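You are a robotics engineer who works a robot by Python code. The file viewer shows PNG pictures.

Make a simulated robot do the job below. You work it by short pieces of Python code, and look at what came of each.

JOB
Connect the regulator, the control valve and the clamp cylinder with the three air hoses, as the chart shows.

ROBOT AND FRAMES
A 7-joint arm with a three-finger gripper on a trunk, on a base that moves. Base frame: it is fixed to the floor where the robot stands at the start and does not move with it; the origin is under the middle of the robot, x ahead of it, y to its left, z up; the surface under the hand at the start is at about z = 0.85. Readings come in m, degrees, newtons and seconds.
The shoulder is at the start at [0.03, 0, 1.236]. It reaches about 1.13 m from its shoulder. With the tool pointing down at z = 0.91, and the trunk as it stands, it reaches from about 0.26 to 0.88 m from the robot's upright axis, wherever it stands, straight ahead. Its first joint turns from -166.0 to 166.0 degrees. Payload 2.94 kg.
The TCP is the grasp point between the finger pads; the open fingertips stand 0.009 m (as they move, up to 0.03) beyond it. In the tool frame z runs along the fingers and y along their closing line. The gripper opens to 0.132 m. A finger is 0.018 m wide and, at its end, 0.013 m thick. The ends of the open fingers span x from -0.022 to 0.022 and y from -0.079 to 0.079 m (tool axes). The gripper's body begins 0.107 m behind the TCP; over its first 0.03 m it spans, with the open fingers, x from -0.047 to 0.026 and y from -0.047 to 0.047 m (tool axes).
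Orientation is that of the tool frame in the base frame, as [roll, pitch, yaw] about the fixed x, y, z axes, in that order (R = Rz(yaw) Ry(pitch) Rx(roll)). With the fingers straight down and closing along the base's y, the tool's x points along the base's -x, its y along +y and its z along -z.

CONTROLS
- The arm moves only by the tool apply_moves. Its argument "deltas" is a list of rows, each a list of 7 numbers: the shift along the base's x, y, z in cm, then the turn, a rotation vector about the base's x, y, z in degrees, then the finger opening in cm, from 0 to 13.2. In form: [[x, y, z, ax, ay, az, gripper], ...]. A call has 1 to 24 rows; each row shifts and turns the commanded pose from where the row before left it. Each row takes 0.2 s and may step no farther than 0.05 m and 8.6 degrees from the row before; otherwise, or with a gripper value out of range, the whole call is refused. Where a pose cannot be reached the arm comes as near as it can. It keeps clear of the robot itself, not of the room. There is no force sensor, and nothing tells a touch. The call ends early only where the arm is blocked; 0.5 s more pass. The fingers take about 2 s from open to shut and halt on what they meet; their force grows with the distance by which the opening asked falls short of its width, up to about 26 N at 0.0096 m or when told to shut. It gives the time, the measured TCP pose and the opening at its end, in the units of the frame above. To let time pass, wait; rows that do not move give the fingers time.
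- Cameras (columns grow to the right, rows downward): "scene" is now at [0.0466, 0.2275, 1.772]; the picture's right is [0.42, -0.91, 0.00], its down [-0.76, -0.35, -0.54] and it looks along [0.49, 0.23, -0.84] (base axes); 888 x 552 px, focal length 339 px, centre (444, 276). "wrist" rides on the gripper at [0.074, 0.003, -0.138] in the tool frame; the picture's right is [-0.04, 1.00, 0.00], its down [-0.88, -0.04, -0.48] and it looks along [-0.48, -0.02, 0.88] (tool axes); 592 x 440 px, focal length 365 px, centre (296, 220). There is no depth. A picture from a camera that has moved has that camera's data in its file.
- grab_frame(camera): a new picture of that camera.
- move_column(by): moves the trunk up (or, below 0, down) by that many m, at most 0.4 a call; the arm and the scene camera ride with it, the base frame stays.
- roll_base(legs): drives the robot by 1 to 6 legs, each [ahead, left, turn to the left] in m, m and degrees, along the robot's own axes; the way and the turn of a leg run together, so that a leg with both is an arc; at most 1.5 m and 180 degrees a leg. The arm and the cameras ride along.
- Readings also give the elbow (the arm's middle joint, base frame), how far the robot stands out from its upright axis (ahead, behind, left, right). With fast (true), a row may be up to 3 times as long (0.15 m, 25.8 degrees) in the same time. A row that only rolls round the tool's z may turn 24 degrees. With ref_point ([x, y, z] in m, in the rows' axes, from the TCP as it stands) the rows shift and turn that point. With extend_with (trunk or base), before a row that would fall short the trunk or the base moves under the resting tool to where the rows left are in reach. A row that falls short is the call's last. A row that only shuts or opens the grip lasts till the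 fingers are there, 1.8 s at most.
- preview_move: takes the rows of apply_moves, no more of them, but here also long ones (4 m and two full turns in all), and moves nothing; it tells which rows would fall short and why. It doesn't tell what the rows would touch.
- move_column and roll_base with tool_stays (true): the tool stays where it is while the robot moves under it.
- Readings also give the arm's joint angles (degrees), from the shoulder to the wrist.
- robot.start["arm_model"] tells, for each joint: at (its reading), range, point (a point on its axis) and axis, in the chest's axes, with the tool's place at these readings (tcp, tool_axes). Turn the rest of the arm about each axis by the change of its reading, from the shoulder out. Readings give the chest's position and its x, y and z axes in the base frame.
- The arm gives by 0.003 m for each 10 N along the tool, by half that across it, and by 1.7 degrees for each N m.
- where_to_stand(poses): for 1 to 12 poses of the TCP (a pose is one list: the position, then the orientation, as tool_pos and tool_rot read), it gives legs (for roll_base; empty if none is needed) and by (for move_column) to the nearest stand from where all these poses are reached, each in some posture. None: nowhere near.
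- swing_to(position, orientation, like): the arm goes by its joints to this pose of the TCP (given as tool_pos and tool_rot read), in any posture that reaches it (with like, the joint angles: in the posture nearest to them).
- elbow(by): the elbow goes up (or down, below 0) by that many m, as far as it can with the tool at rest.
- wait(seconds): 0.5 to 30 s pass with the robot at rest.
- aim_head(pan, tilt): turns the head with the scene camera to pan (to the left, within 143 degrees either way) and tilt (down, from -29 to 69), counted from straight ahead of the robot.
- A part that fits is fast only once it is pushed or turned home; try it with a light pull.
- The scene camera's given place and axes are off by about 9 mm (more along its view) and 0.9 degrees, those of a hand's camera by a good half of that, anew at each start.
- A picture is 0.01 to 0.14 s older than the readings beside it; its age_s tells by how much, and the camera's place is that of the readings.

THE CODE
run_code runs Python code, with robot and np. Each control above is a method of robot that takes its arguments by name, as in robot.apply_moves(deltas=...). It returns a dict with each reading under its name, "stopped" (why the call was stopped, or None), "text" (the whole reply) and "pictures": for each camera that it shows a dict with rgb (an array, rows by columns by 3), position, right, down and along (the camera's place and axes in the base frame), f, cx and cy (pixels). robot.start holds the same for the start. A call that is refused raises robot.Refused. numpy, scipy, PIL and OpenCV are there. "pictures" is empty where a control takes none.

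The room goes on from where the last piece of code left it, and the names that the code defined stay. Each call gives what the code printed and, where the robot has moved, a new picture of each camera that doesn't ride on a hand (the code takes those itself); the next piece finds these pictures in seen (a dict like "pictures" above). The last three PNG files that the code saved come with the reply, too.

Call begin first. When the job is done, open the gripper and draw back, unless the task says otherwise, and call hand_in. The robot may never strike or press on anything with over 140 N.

Request:
begin()

```text
The code runs in /workdir/runs/start0.
t: 0.0
tool_pos: [0.4918, 0.2735, 1.1562]
tool_rot: [-179.9, -0.1, -180.0]
opening: 0.1321
joint angles: [-30.6, 8.4, 18.9, 98.6, 0.0, 53.9, 30.6]
elbow: [0.1784, 0.0902, 1.6354]
trunk travel left (down, up): [-0.3, 0.24]
robot x, y, heading: [0.0046, 0.0001, -0.1]
stands out: [0.557, 0.27, 0.363, 0.27]
chest position: [0.0049, 0.0037, 1.2356]
chest axes: [[1.0, 0.0, -0.0037], [0.0, 1.0, -0.0029], [0.0037, 0.0029, 1.0]]
head pan, tilt: [24.8, 56.9]
at 0 s; pictures: scene
```

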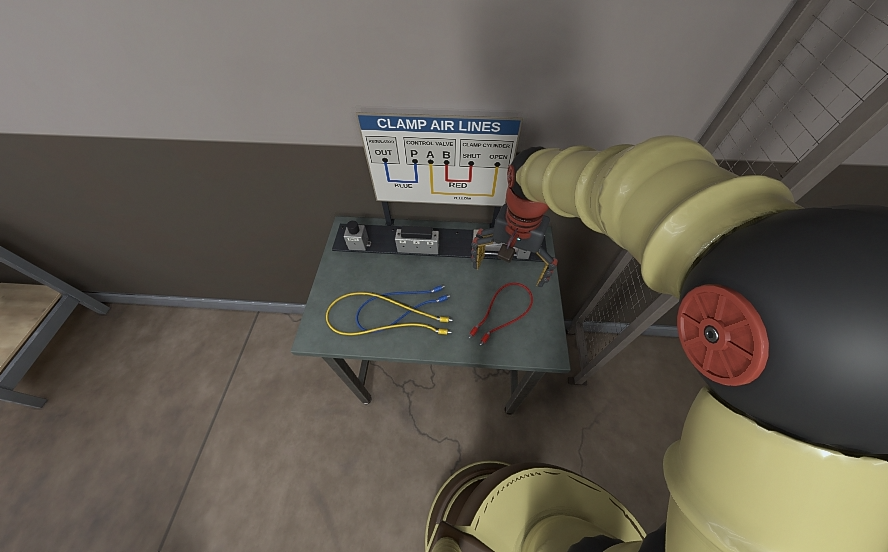

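```python
import numpy as np, cv2, pprint
from PIL import Image
s=robot.start
pprint.pprint({k:v for k,v in s.items() if k not in('pictures',)})
p=s['pictures']['scene']; print({k:v for k,v in p.items() if k!='rgb'})
r=robot.grab_frame(camera='wrist')
w=r['pictures']['wrist']; print({k:v for k,v in w.items() if k!='rgb'})
Image.fromarray(w['rgb']).resize((1184,880),Image.LANCZOS).save('w.png')
Image.fromarray(p['rgb']).crop((280,100,600,390)).resize((1280,1160),Image.LANCZOS).save('s.png')
```

```text
{'arm_model': {'at': [-30.62, 8.41, 18.94, 98.57, 0.01, 53.89, 30.62],
               'axis': [[0.0037, 0.0029, -1.0],
                        [-0.5094, 0.8605, 0.0006],
                        [-0.5094, 0.8605, 0.0006],
                        [-0.5094, 0.8605, 0.0006],
                        [0.699, 0.4142, -0.5829],
                        [-0.5093, 0.8606, 0.0007],
                        [0.0065, 0.0047, -1.0]],
               'point': [[0.0261, -0.003, -0.1768],
                         [0.0254, -0.0035, 0.0012],
                         [0.0527, 0.0125, 0.2225],
                         [0.1722, 0.0831, 0.4027],
                         [0.2854, 0.1502, 0.3594],
                         [0.4817, 0.2664, 0.1958],
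                         [0.4821, 0.2668, 0.1258]],
               'range': [[-164.0, 164.0],
                         [-84.0, 118.0],
                         [-26.0, 95.0],
                         [2.0, 147.0],
                         [-164.0, 164.0],
                         [-115.0, 115.0],
                         [-172.0, 172.0]],
               'slides': [False, False, False, False, False, False, False],
               'tcp': [0.4834, 0.2677, -0.0722],
               'tool_axes': [[-1.0, 0.0, -0.0065],
                             [0.0, 1.0, 0.0047],
                             [0.0065, 0.0047, -1.0]]},
 'chest axes': [[1.0, 0.0, -0.0037],
                [0.0, 1.0, -0.0029],
                [0.0037, 0.0029, 1.0]],
 'chest position': [0.0049, 0.0037, 1.2356],
 'elbow': [0.1784, 0.0902, 1.6354],
 'head pan, tilt': [24.8, 56.9],
 'joint angles': [-30.6, 8.4, 18.9, 98.6, 0.0, 53.9, 30.6],
 'opening': 0.1321,
 'robot x, y, heading': [0.0046, 0.0001, -0.1],
 'stands out': [0.557, 0.27, 0.363, 0.27],
 'stopped': None,
 't': 0.0,
 'text': 't: 0.0\n'
         'tool_pos: [0.4918, 0.2735, 1.1562]\n'
         'tool_rot: [-179.9, -0.1, -180.0]\n'
         'opening: 0.1321\n'
         'joint angles: [-30.6, 8.4, 18.9, 98.6, 0.0, 53.9, 30.6]\n'
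         'elbow: [0.1784, 0.0902, 1.6354]\n'
         'trunk travel left (down, up): [-0.3, 0.24]\n'
         'robot x, y, heading: [0.0046, 0.0001, -0.1]\n'
         'stands out: [0.557, 0.27, 0.363, 0.27]\n'
         'chest position: [0.0049, 0.0037, 1.2356]\n'
         'chest axes: [[1.0, 0.0, -0.0037], [0.0, 1.0, -0.0029], [0.0037, '
         '0.0029, 1.0]]\n'
         'head pan, tilt: [24.8, 56.9]',
 'tool_pos': [0.4918, 0.2735, 1.1562],
 'tool_rot': [-179.9, -0.1, -180.0],
 'trunk travel left (down, up)': [-0.3, 0.24]}
{'position': array([0.0466, 0.2275, 1.772 ]), 'right': array([ 0.4199, -0.9076,  0.001 ]), 'down': array([-0.762 , -0.3531, -0.5429]), 'along': array([ 0.4931,  0.2271, -0.8398]), 'f': 338.8, 'cx': 444.0, 'cy': 276.0, 'age_s': 0.027}
{'position': array([0.4178, 0.2799, 1.2946]), 'right': array([ 4.220e-02,  9.991e-01, -3.000e-04]), 'down': array([ 0.8789, -0.037 ,  0.4754]), 'along': array([ 0.475 , -0.0204, -0.8797]), 'f': 365.2, 'cx': 296.0, 'cy': 220.0, 'age_s': 0.031}
at 0 s; pictures: w.png, s.png
```

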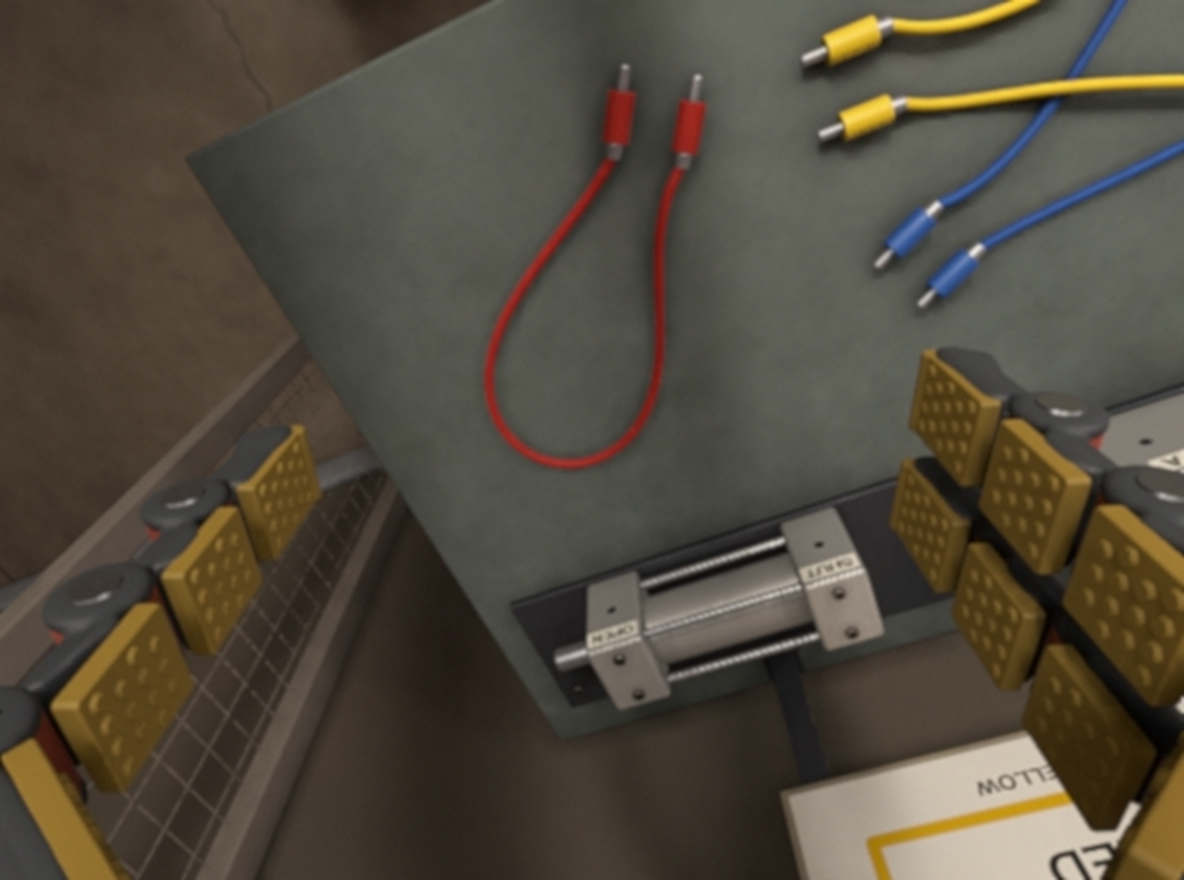

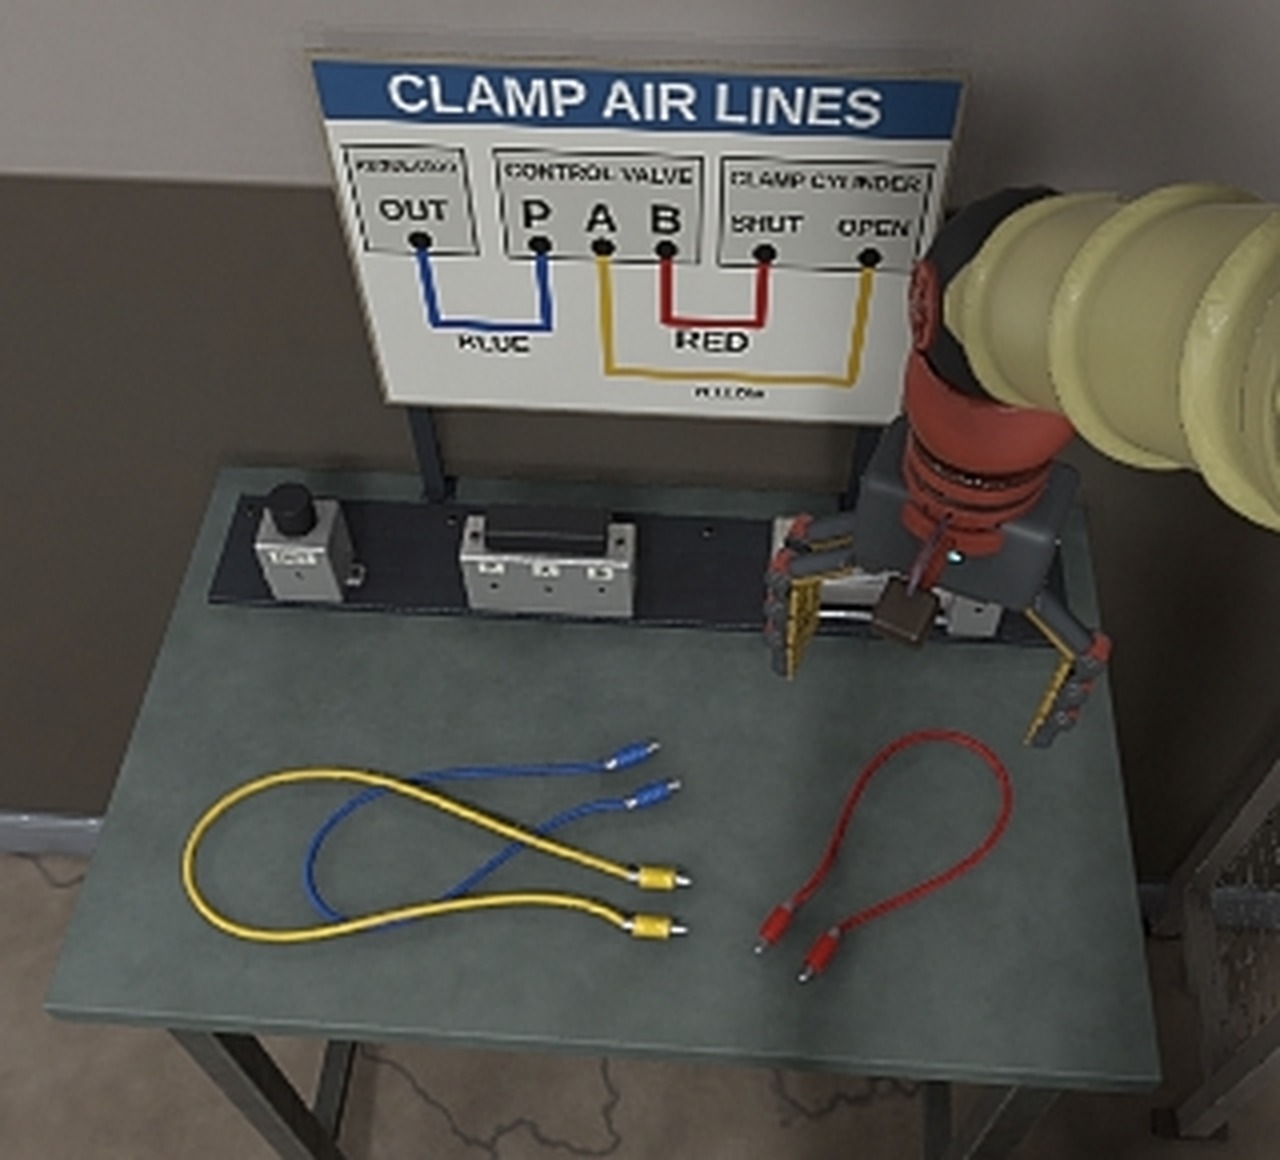

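```python
from scipy.spatial.transform import Rotation as Rot
np.set_printoptions(precision=4,suppress=True)
def ray(p,u,v):
    d=np.array(p['along'])+np.array(p['right'])*(u-p['cx'])/p['f']+np.array(p['down'])*(v-p['cy'])/p['f']
    return d/np.linalg.norm(d)
def onz(p,u,v,z):
    d=ray(p,u,v);o=np.array(p['position']);return o+d*(z-o[2])/d[2]
def proj(p,X):
    d=np.array(X)-p['position'];z=d@p['along']
    return np.array([p['cx']+p['f']*(d@p['right'])/z,p['cy']+p['f']*(d@p['down'])/z])
S0=p;W0=w
for n,(u,v) in dict(fl=(50,1010),fr=(1158,1080),bl=(222,467),plate_fl=(210,602),valve_bl=(470,610),valve_br=(632,617),reg_bl=(277,600),cyl=(995,637),
  y1=(657,879),y2=(652,926),b1=(632,756),b2=(652,794),r1=(775,925),r2=(820,953)).items():
    print(n,onz(S0,280+u/4,100+v/4,0.85))
for n,(u,v) in dict(fr=(188,158),br=(562,738),plate_fr=(513,603),r2=(620,118),r1=(689,128),y2=(852,38),y1=(868,117),b2=(910,233),b1=(953,273),cylO=(590,585),cylS=(835,510)).items():
    print(n,onz(W0,u/2,v/2,0.85))
```

```text
fl [0.1742 0.7573 0.85  ]
fr [0.4538 0.0347 0.85  ]
bl [0.6552 0.9445 0.85  ]
plate_fl [0.5222 0.8647 0.85  ]
valve_bl [0.6078 0.6598 0.85  ]
valve_br [0.6589 0.532  0.85  ]
reg_bl [0.5479 0.8142 0.85  ]
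cyl [0.7679 0.2474 0.85  ]
y1 [0.4469 0.4107 0.85  ]
y2 [0.411  0.3982 0.85  ]
b1 [0.5356 0.4735 0.85  ]
b2 [0.5111 0.4447 0.85  ]
r1 [0.4496 0.3167 0.85  ]
r2 [0.443  0.2789 0.85  ]
fr [0.4648 0.0462 0.85  ]
br [0.9571 0.2303 0.85  ]
plate_fr [0.8009 0.2013 0.85  ]
r2 [0.4542 0.2939 0.85  ]
r1 [0.461  0.3325 0.85  ]
y2 [0.4202 0.4184 0.85  ]
y1 [0.4595 0.4322 0.85  ]
b2 [0.5249 0.4662 0.85  ]
b1 [0.5504 0.4966 0.85  ]
cylO [0.7854 0.2626 0.85  ]
cylS [0.7233 0.4443 0.85  ]
at 0 s; pictures: none, as the robot has not moved
```

```python
r=robot.roll_base(legs=[[-0.04,0.255,0],[0,0,21]])
print(r['text'])
r=robot.aim_head(pan=-10,tilt=57)
print(r['text'])
```

```text
t: 3.5
tool_pos: [0.3206, 0.6872, 1.1572]
tool_rot: [-180.0, -0.1, -158.8]
opening: 0.1321
joint angles: [-30.6, 8.5, 18.9, 98.5, 0.0, 54.0, 30.6]
elbow: [0.0968, 0.4001, 1.6385]
trunk travel left (down, up): [-0.3, 0.24]
robot x, y, heading: [-0.0419, 0.2569, 21.1]
stands out: [0.558, 0.273, 0.362, 0.273]
chest position: [-0.0359, 0.2596, 1.2343]
chest axes: [[0.9326, 0.361, -0.004], [-0.361, 0.9326, -0.0026], [0.0028, 0.0038, 1.0]]
head pan, tilt: [24.8, 56.9]
t: 4.9
tool_pos: [0.3201, 0.6875, 1.1573]
tool_rot: [-180.0, -0.1, -158.9]
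opening: 0.1321
joint angles: [-30.6, 8.5, 18.9, 98.5, 0.0, 54.0, 30.6]
elbow: [0.0955, 0.398, 1.6386]
trunk travel left (down, up): [-0.3, 0.24]
robot x, y, heading: [-0.0419, 0.2569, 21.0]
stands out: [0.557, 0.273, 0.363, 0.273]
chest position: [-0.0362, 0.2597, 1.2343]
chest axes: [[0.9329, 0.3602, -0.0037], [-0.3602, 0.9329, -0.0029], [0.0025, 0.004, 1.0]]
head pan, tilt: [-10.0, 57.1]
at 5 s; pictures: scene
```

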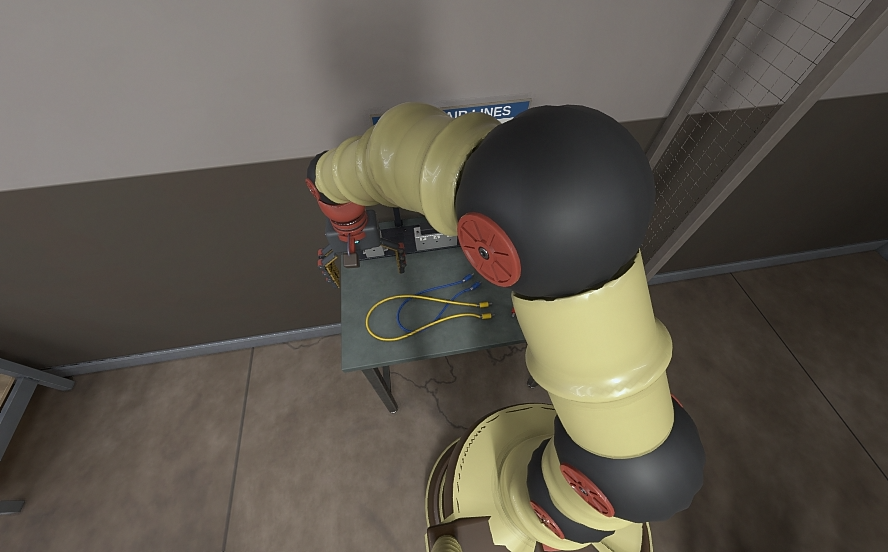

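```python
import pickle
TH=np.radians(21.1)
B=np.array([[np.cos(TH),-np.sin(TH),0],[np.sin(TH),np.cos(TH),0],[0,0,1]]) # table->base
def T2B(p): return B@np.array(p,float)
def B2T(p): return B.T@np.array(p,float)
def Rt(psi=0,tilt=0,roll=0):
    # psi: yaw of -toolx from table normal; tilt: fingers lean toward -toolx
    return B@Rot.from_euler('z',psi,degrees=True).as_matrix()@Rot.from_euler('y',-tilt,degrees=True).as_matrix()@Rot.from_euler('x',roll,degrees=True).as_matrix()@np.diag([-1.,1,-1])
ST={'r':r,'grip':13.2}
def cur():
    r=ST['r'];return np.array(r['tool_pos']),Rot.from_euler('xyz',r['tool_rot'],degrees=True).as_matrix()
def brief(r=None):
    r=r or ST['r']
    P=np.array(r['tool_pos']);R=B.T@Rot.from_euler('xyz',r['tool_rot'],degrees=True).as_matrix()@np.diag([-1.,1,-1])
    e=Rot.from_matrix(R).as_euler('ZYX',degrees=True)
    print('t',r['t'],'T',B2T(P),'psi,tilt,roll',np.round([e[0],-e[1],e[2]],1),'open',r['opening'],'J',r['joint angles'],'stop',r['stopped'])
def rows_to(P0,R0,P,R,grip,step=0.03,astep=7,rv=None):
    d=P-P0
    if rv is None: rv=Rot.from_matrix(R@R0.T).as_rotvec(degrees=True)
    n=int(max(1,np.ceil(np.linalg.norm(d)/step),np.ceil(np.linalg.norm(rv)/astep)))
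    return [[*(d*100/n),*(rv/n),grip] for i in range(n)]
def run(rows):
    for i in range(0,len(rows),24):
        r=robot.apply_moves(deltas=[[float(x) for x in q] for q in rows[i:i+24]]);ST['r']=r
        if r['stopped']: print('STOPPED',r['text']);break
    return r
def go(pT,R=None,grip=None,step=0.03,astep=7,show=True):
    P0,R0=cur()
    if R is None:R=R0
    if grip is not None: ST['grip']=grip
    r=run(rows_to(P0,R0,T2B(pT),R,ST['grip'],step,astep))
    if show:brief()
    return r
LOG={}
def snap(name,scale=2,save=True,flip=True):
    r=robot.grab_frame(camera='wrist');ST['r']=r
    w=dict(r['pictures']['wrist']);w['tool_pos']=np.array(r['tool_pos']);w['tool_rot']=r['tool_rot'];w['opening']=r['opening']
    LOG[name]=w
    if save:
        Image.fromarray(w['rgb']).resize((592*scale,440*scale),Image.BICUBIC).save(name+'.png')
    return w
def onzT(p,u,v,z): return B2T(onz(p,u,v,z))
def projT(p,X): return proj(p,T2B(X))
brief()
r=go([0.58,0.42,1.10],Rt(0,-15))
print(r['text'], list(r['pictures']))
snap('a1')
go([0.58,0.25,1.10],Rt(0,-15));snap('a2')
go([0.58,0.08,1.10],Rt(0,-15));snap('a3')
```

```text
t 4.9 T [0.5461 0.5262 1.1573] psi,tilt,roll [-0.  -0.1 -0. ] open 0.1321 J [-30.6, 8.5, 18.9, 98.5, 0.0, 54.0, 30.6] stop None
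t 7.0 T [0.5808 0.4177 1.1018] psi,tilt,roll [  0.1 -14.9   0. ] open 0.1321 J [-16.3, 18.4, 19.5, 92.4, 4.7, 63.8, 13.5] stop None
t: 7.0
tool_pos: [0.3915, 0.5988, 1.1018]
tool_rot: [180.0, -14.9, -158.8]
opening: 0.1321
joint angles: [-16.3, 18.4, 19.5, 92.4, 4.7, 63.8, 13.5]
elbow: [0.1796, 0.4095, 1.5981]
joints allow a turn about the tool's z of: [150.0, -180.0]
trunk travel left (down, up): [-0.3, 0.24]
robot x, y, heading: [-0.0419, 0.2569, 21.0]
stands out: [0.655, 0.273, 0.277, 0.273]
chest position: [-0.0362, 0.2586, 1.2348]
chest axes: [[0.9329, 0.3602, -0.0045], [-0.3602, 0.9329, -0.0021], [0.0035, 0.0036, 1.0]]
head pan, tilt: [-10.0, 57.1] []
Traceback (most recent call last):
  File "code4", line 48, in <module>
    snap('a1')
    ~~~~^^^^^^
  File "code4", line 38, in snap
    w=dict(r['pictures']['wrist']);w['tool_pos']=np.array(r['tool_pos']);w['tool_rot']=r['tool_rot'];w['opening']=r['opening']
                                                          ~^^^^^^^^^^^^
KeyError: 'tool_pos'
at 7 s; pictures: scene
```

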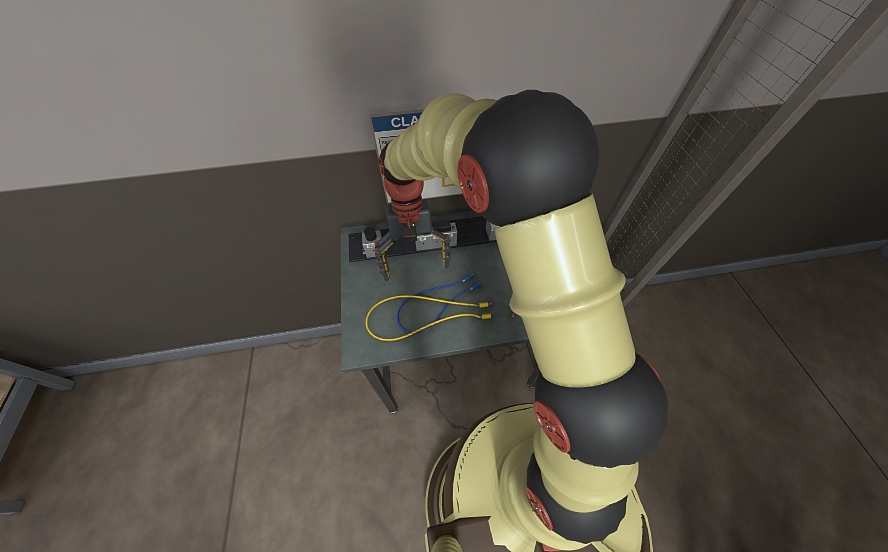

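```python
print(ST['r'].keys(), ST['r']['text'])
def upd():
    ST['r']=robot.wait(seconds=0.5);return ST['r']
def snap(name,scale=2,save=True,wait=True):
    if wait: upd()
    r=ST['r']
    w=dict(robot.grab_frame(camera='wrist')['pictures']['wrist']);w['tool_pos']=np.array(r['tool_pos']);w['tool_rot']=r['tool_rot'];w['opening']=r['opening']
    LOG[name]=w
    if save:
        Image.fromarray(w['rgb']).resize((592*scale,440*scale),Image.BICUBIC).save(name+'.png')
    return w
snap('a1');brief()
go([0.58,0.25,1.10],Rt(0,-15));snap('a2');brief()
go([0.58,0.08,1.10],Rt(0,-15));snap('a3');brief()
```

```text
dict_keys(['stopped', 'text', 'taken', 'pictures']) taken
t 7.5 T [0.5811 0.4178 1.1016] psi,tilt,roll [  0.1 -15.    0. ] open 0.1321 J [-16.3, 18.4, 19.5, 92.4, 4.7, 63.8, 13.6] stop None
t 9.7 T [0.5771 0.2478 1.0983] psi,tilt,roll [  0.1 -14.9  -0.1] open 0.1321 J [0.2, 15.0, 21.1, 96.2, -0.2, 62.4, -0.2] stop None
t 10.2 T [0.5773 0.248  1.0986] psi,tilt,roll [  0.1 -14.9  -0.1] open 0.1321 J [0.2, 15.0, 21.0, 96.2, -0.2, 62.5, -0.2] stop None
t 11.9 T [0.5805 0.0811 1.0997] psi,tilt,roll [  0.1 -14.9   0.3] open 0.1321 J [16.9, 18.4, 20.2, 91.6, -4.5, 64.1, -14.5] stop None
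t 12.4 T [0.5801 0.0805 1.1003] psi,tilt,roll [ -0.  -14.9  -0.1] open 0.1321 J [16.8, 18.3, 20.2, 91.6, -4.8, 64.1, -14.2] stop None
at 12 s; pictures: scene, a1.png, a2.png, a3.png
```

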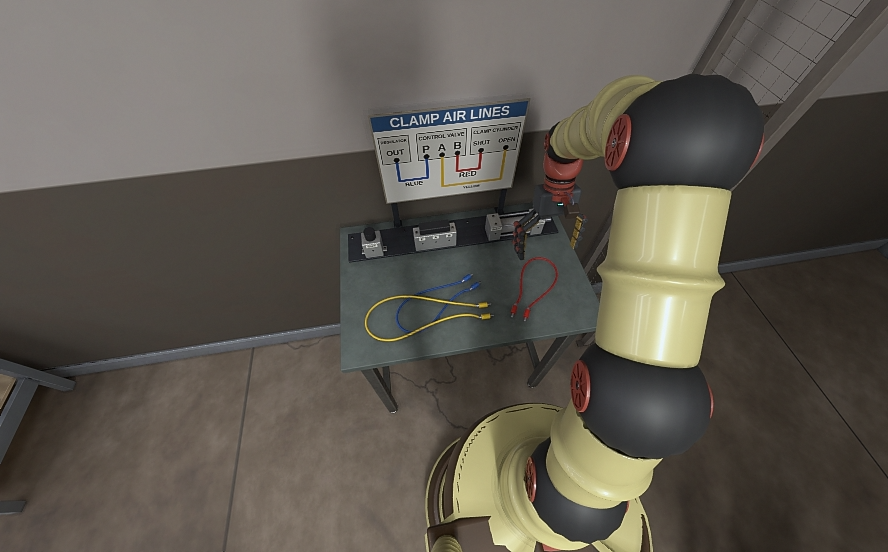

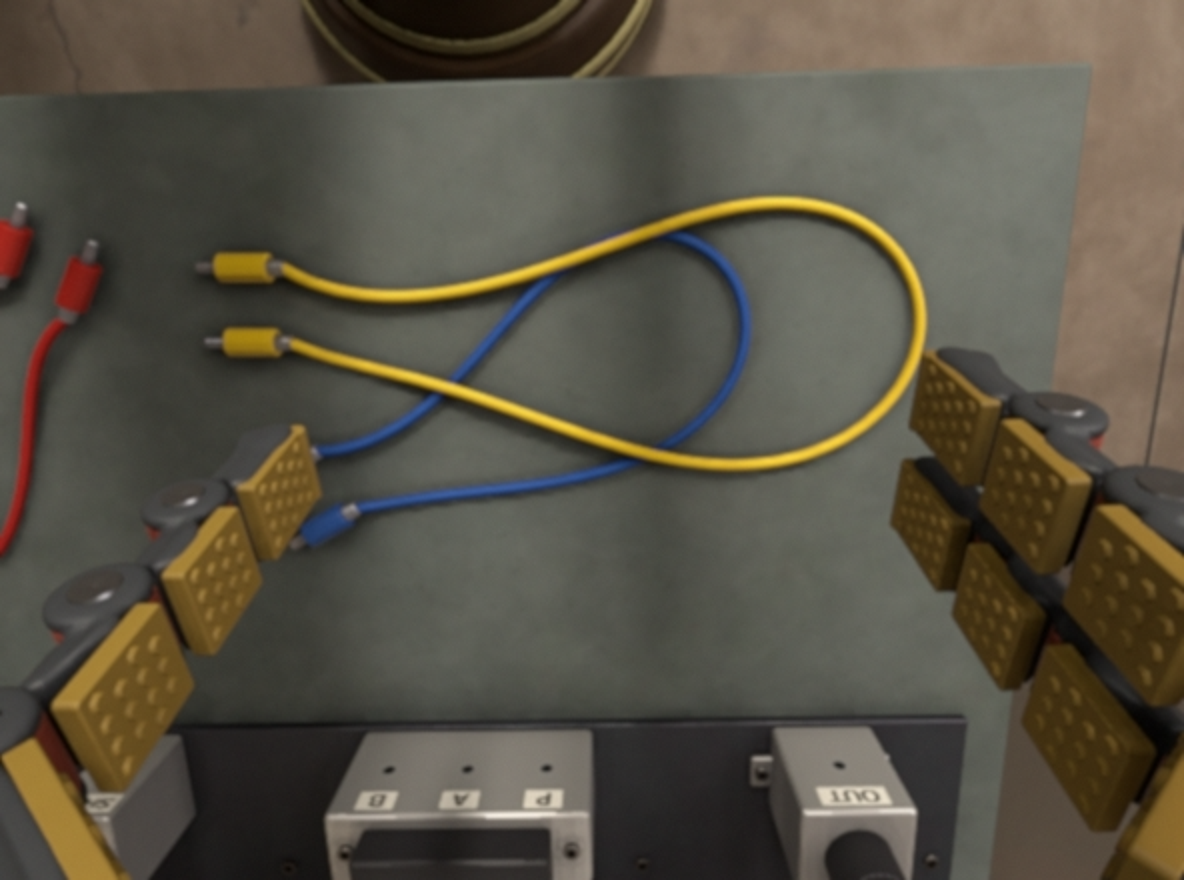

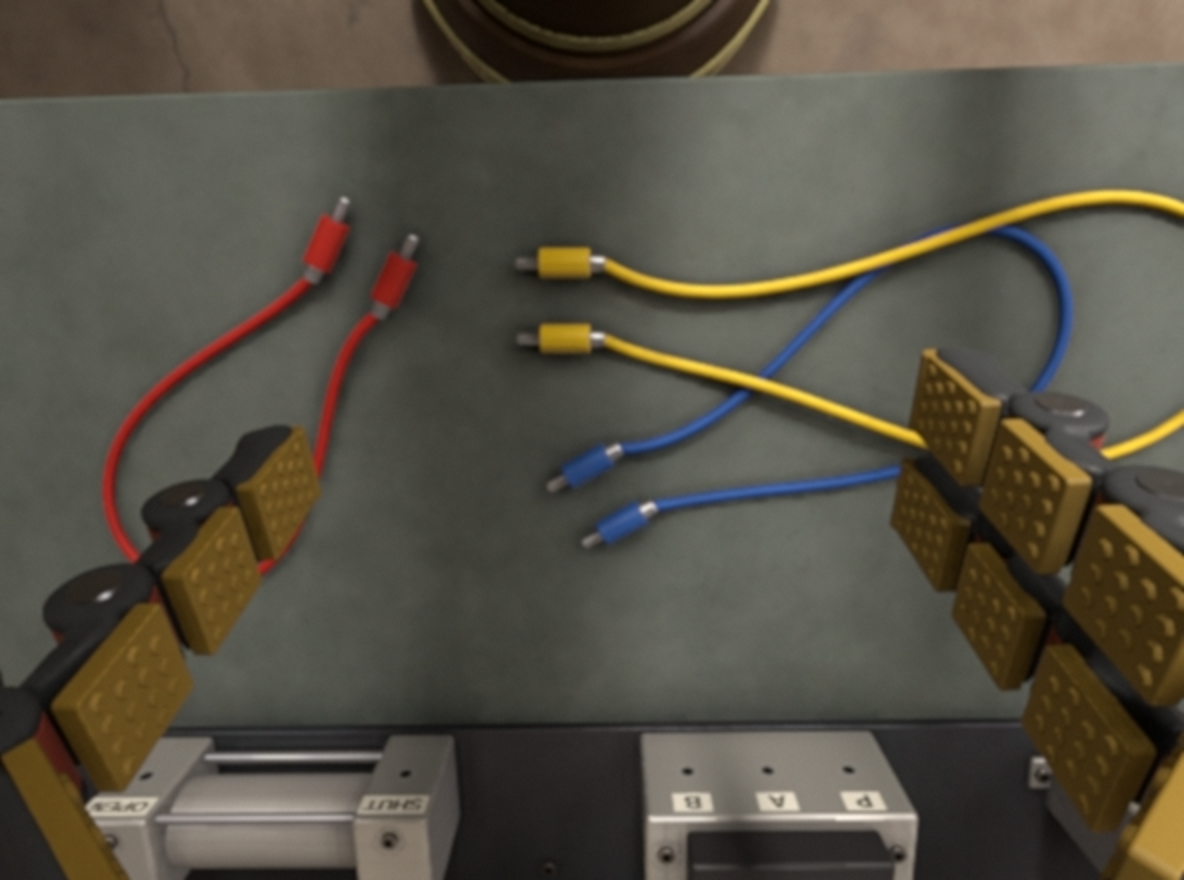

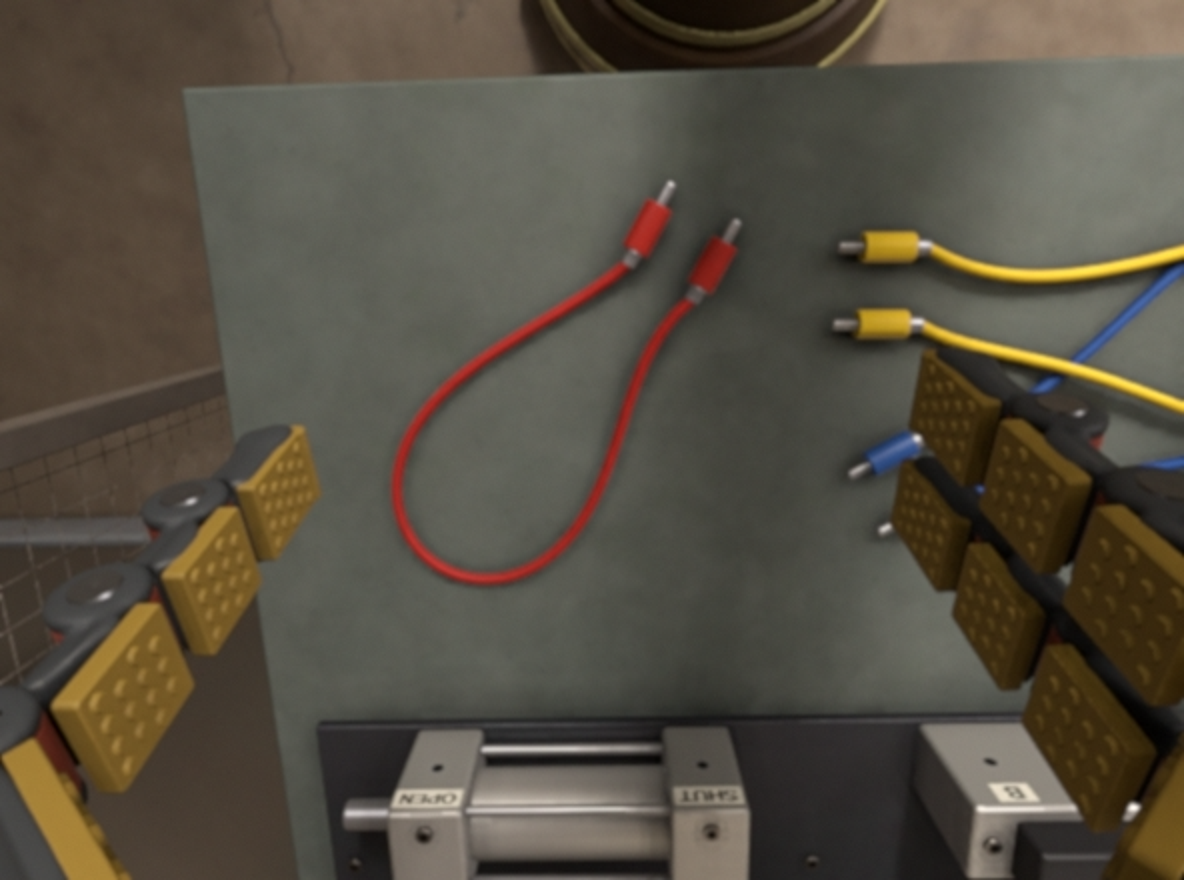

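```python
def tri(obs):
    A=np.zeros((3,3));b=np.zeros(3)
    for p,u,v in obs:
        d=ray(p,u,v);M=np.eye(3)-np.outer(d,d);A+=M;b+=M@np.array(p['position'])
    X=np.linalg.solve(A,b)
    return B2T(X),[np.round(proj(p,X)-[u,v],1) for p,u,v in obs]
def t2(*o): return tri([(LOG[n],u/2,v/2) for n,u,v in o])
print('B',t2(('a1',388,770),('a2',687,771),('a3',990,762)))
print('A',t2(('a1',467,769),('a2',767,770)))
print('P',t2(('a1',546,768),('a2',848,769)))
print('SHUT',t2(('a2',405,773),('a3',702,765)))
print('OPEN',t2(('a2',146,775),('a3',437,768)))
print('y2',t2(('a1',242,267),('a2',564,262),('a3',890,246)))
print('y1',t2(('a1',251,342),('a2',565,338),('a3',884,324)))
print('r1',t2(('a1',79,286),('a2',394,281),('a3',713,266)))
print('r2',t2(('a2',327,245),('a3',648,229)))
print('b1',t2(('a1',326,527),('a2',622,524)))
print('b2',t2(('a2',587,466),('a3',891,453)))
print('plate corner',t2(('a3',319,723),('W0',513,603)) if 'W0' in LOG else '')
for k in ['a1','a2','a3']:
    w=LOG[k];R=Rot.from_euler('xyz',w['tool_rot'],degrees=True).as_matrix()
    print(R.T@(w['position']-w['tool_pos']),R.T@w['right'],R.T@w['down'],R.T@w['along'])
```

```text
B (array([0.8209, 0.2919, 0.8939]), [array([-0.3,  1.9]), array([0.3, 0.1]), array([-0.7, -1.8])])
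A (array([0.8222, 0.3368, 0.8916]), [array([-0.1,  0.9]), array([-0.1, -0.8])])
P (array([0.8225, 0.382 , 0.8921]), [array([-0. ,  0.9]), array([-0.1, -0.8])])
SHUT (array([0.8187, 0.1317, 0.894 ]), [array([-0.1,  1. ]), array([-0.1, -1. ])])
OPEN (array([ 0.8171, -0.0188,  0.8921]), [array([-0.2,  1.1]), array([ 0. , -1.1])])
y2 (array([0.5393, 0.235 , 0.8604]), [array([-0.1,  1.1]), array([ 0.5, -0.2]), array([-0.3, -0.8])])
y1 (array([0.5788, 0.2337, 0.8605]), [array([-0.3,  1.3]), array([ 0.7, -0.1]), array([-0.4, -1.2])])
r1 (array([0.5455, 0.1442, 0.8565]), [array([-0.2,  0.9]), array([ 0.6, -0.1]), array([-0.3, -0.8])])
r2 (array([0.5259, 0.1107, 0.8579]), [array([0. , 0.2]), array([-0. , -0.2])])
b1 (array([0.6854, 0.2601, 0.8569]), [array([0. , 0.5]), array([-0. , -0.4])])
b2 (array([0.6506, 0.2417, 0.86  ]), [array([-0. ,  0.5]), array([-0.1, -0.4])])
plate corner 
[ 0.0748  0.0043 -0.1361] [-0.041   0.9991 -0.0022] [-0.878  -0.0372 -0.4774] [-0.4771 -0.0176  0.8787]
[ 0.0735  0.0065 -0.1386] [-0.0452  0.9989  0.0014] [-0.8793 -0.0391 -0.4748] [-0.4742 -0.0228  0.8801]
[ 0.0742  0.0053 -0.1386] [-0.0441  0.999   0.0002] [-0.8799 -0.0388 -0.4736] [-0.4732 -0.0212  0.8808]
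at 12 s; pictures: none, as the robot has not moved
```

```python
def grip(g,extra=0):
    ST['grip']=g
    r=run([[0,0,0,0,0,0,g]]+[[0,0,0,0,0,0,g]]*extra);return r
go([0.70,0.337,1.00],Rt(0,0))
snap('g132',save=False)
for g in (6,4,3,1.6,0):
    grip(g);snap('g%d'%(g*10));brief()
```

```text
t 15.1 T [0.7007 0.3388 0.9989] psi,tilt,roll [-0.3 -0.1  0.2] open 0.1321 J [-7.9, 26.8, 24.5, 85.2, 0.5, 43.3, 7.9] stop None
t 17.7 T [0.7016 0.3385 1.0002] psi,tilt,roll [-0.2 -0.3 -0. ] open 0.0599 J [-8.0, 27.1, 24.3, 84.9, 0.3, 43.7, 8.1] stop None
t 19.2 T [0.7016 0.3387 1.0004] psi,tilt,roll [-0.2 -0.4 -0.1] open 0.04 J [-8.0, 27.1, 24.3, 84.8, 0.2, 43.8, 8.1] stop None
t 20.8 T [0.7015 0.3385 1.0001] psi,tilt,roll [-0.2 -0.4 -0.1] open 0.0303 J [-8.0, 27.2, 24.3, 84.8, 0.1, 43.9, 8.2] stop None
t 22.1 T [0.7008 0.3393 0.9993] psi,tilt,roll [-0.3 -0.2  0.1] open 0.0155 J [-8.0, 27.0, 24.4, 84.9, 0.2, 43.6, 8.1] stop None
t 23.5 T [0.7021 0.3389 1.0012] psi,tilt,roll [-0.3 -0.3  0. ] open 0.0003 J [-8.0, 27.0, 24.3, 84.9, 0.2, 43.7, 8.1] stop None
at 24 s; pictures: scene, g30.png, g16.png, g0.png
```

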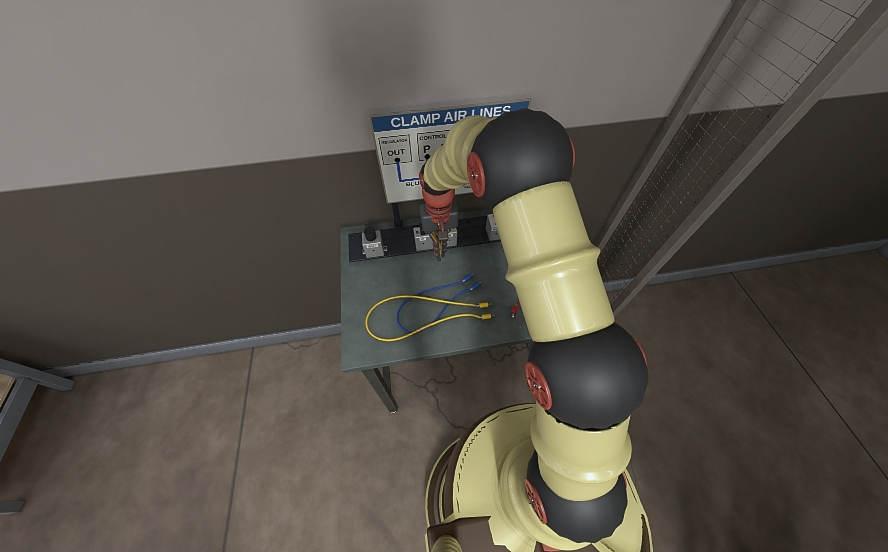

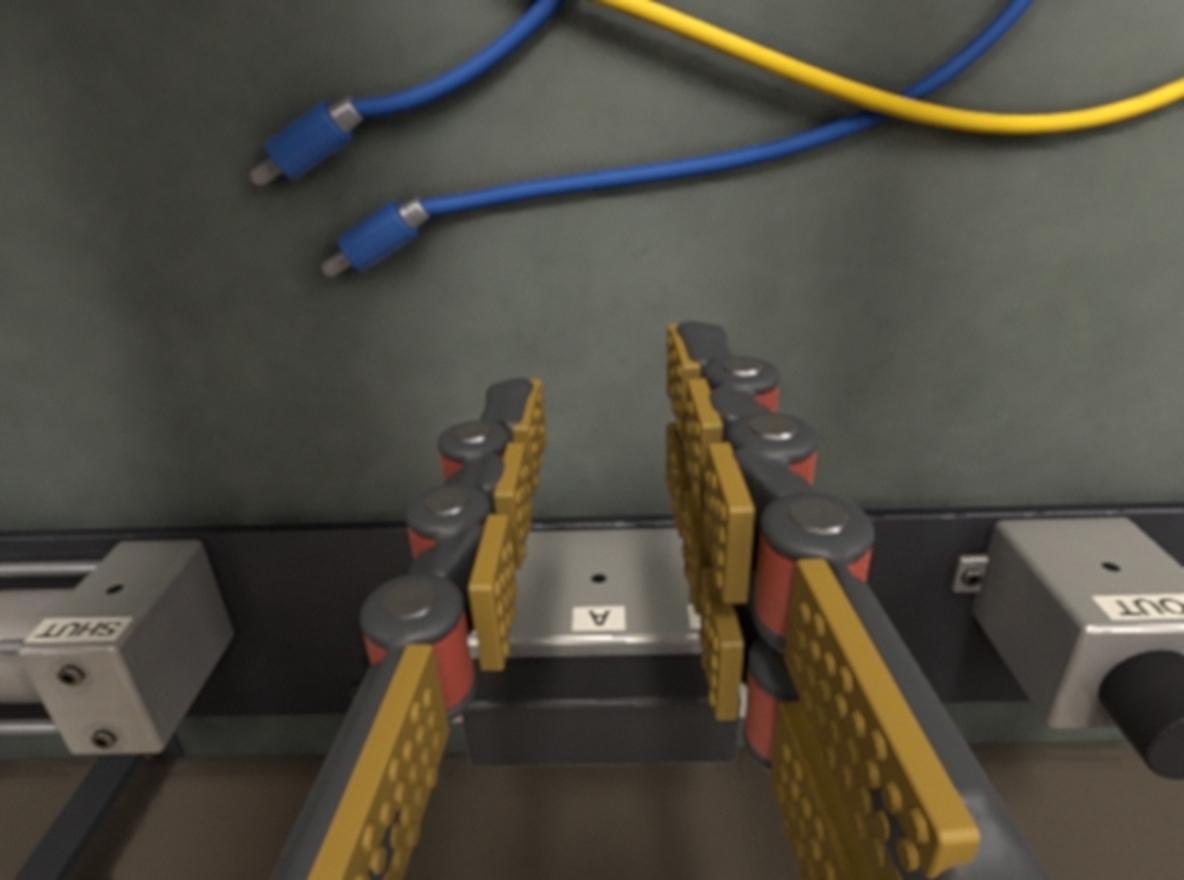

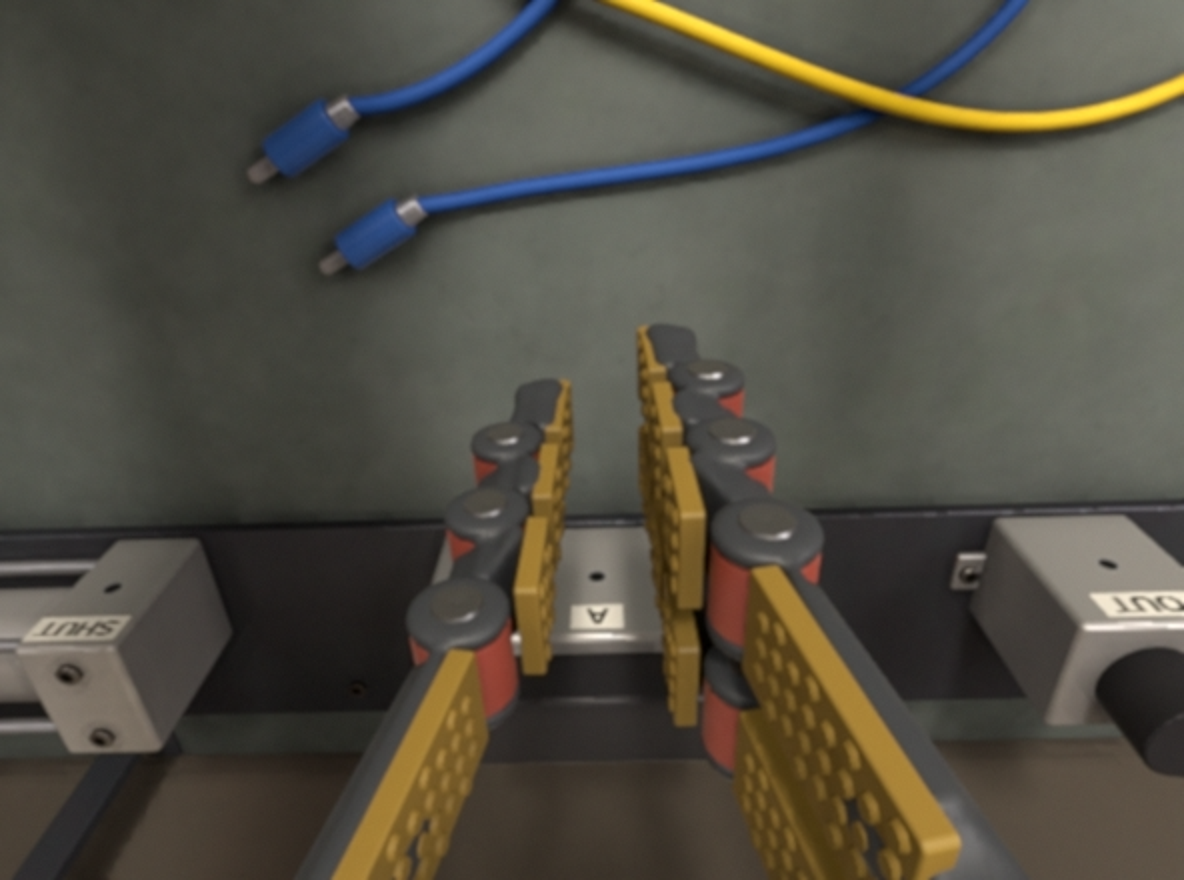

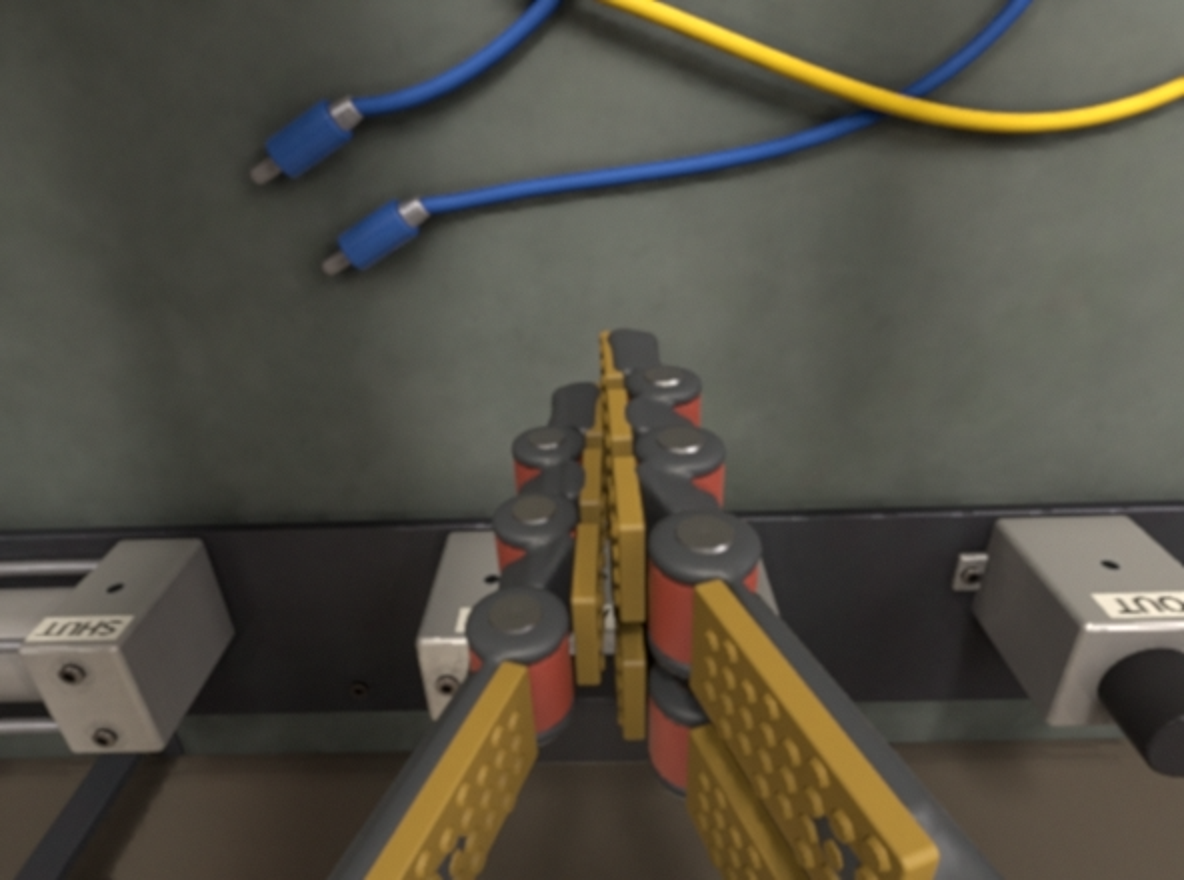

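```python
for k in ['g132','g60','g40','g30','g16','g0']:
    w=LOG[k];R=Rot.from_euler('xyz',w['tool_rot'],degrees=True).as_matrix()
    print(k,R.T@(w['position']-w['tool_pos']),R.T@w['right'],R.T@w['along'])
grip(13.2)
go([0.76,0.337,0.95],Rt(0,25));snap('c1');brief()
go([0.77,0.337,0.93],Rt(0,0));snap('c2');brief()
go([0.75,0.30,0.95],Rt(30,15));snap('c3');brief()
```

```text
g132 [ 0.0741  0.0053 -0.1373] [-0.0421  0.9991 -0.002 ] [-0.4757 -0.0184  0.8795]
g60 [ 0.0745  0.0053 -0.1383] [-0.0452  0.999  -0.0018] [-0.4759 -0.0198  0.8792]
g40 [ 0.0746  0.0052 -0.1384] [-0.0452  0.999  -0.0027] [-0.4766 -0.0193  0.8789]
g30 [ 0.0753  0.0057 -0.1362] [-0.0446  0.999  -0.0005] [-0.4744 -0.0208  0.88  ]
g16 [ 0.0726  0.0058 -0.1376] [-0.0421  0.9991  0.0024] [-0.4749 -0.0221  0.8797]
g0 [ 0.0746  0.0047 -0.1369] [-0.0422  0.9991  0.0005] [-0.4751 -0.0205  0.8797]
t 27.1 T [0.76   0.3352 0.9513] psi,tilt,roll [ 0.2 24.7  0.2] open 0.1315 J [-8.2, 23.3, 35.9, 87.5, -20.3, 9.1, 27.4] stop None
t 27.6 T [0.7603 0.3351 0.9513] psi,tilt,roll [ 0.3 24.7  0.2] open 0.1315 J [-8.2, 23.2, 36.0, 87.4, -20.5, 9.0, 27.5] stop None
t 29.4 T [0.7704 0.3357 0.9285] psi,tilt,roll [-0.4  0.3  0.1] open 0.1315 J [-7.0, 41.7, 22.1, 72.7, 0.2, 42.7, 7.3] stop None
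t 29.9 T [0.7706 0.3358 0.9285] psi,tilt,roll [-0.4  0.3  0.1] open 0.1315 J [-7.0, 41.8, 22.1, 72.7, 0.2, 42.7, 7.3] stop None
t 32.0 T [0.7465 0.302  0.9521] psi,tilt,roll [30.1 15.1 -0.3] open 0.1315 J [-1.4, 27.4, 30.4, 85.2, 17.1, 24.2, -43.4] stop None
t 32.5 T [0.7469 0.3021 0.9521] psi,tilt,roll [30.1 15.1 -0.3] open 0.1315 J [-1.4, 27.4, 30.4, 85.2, 17.1, 24.2, -43.4] stop None
at 33 s; pictures: scene, c1.png, c2.png, c3.png
```

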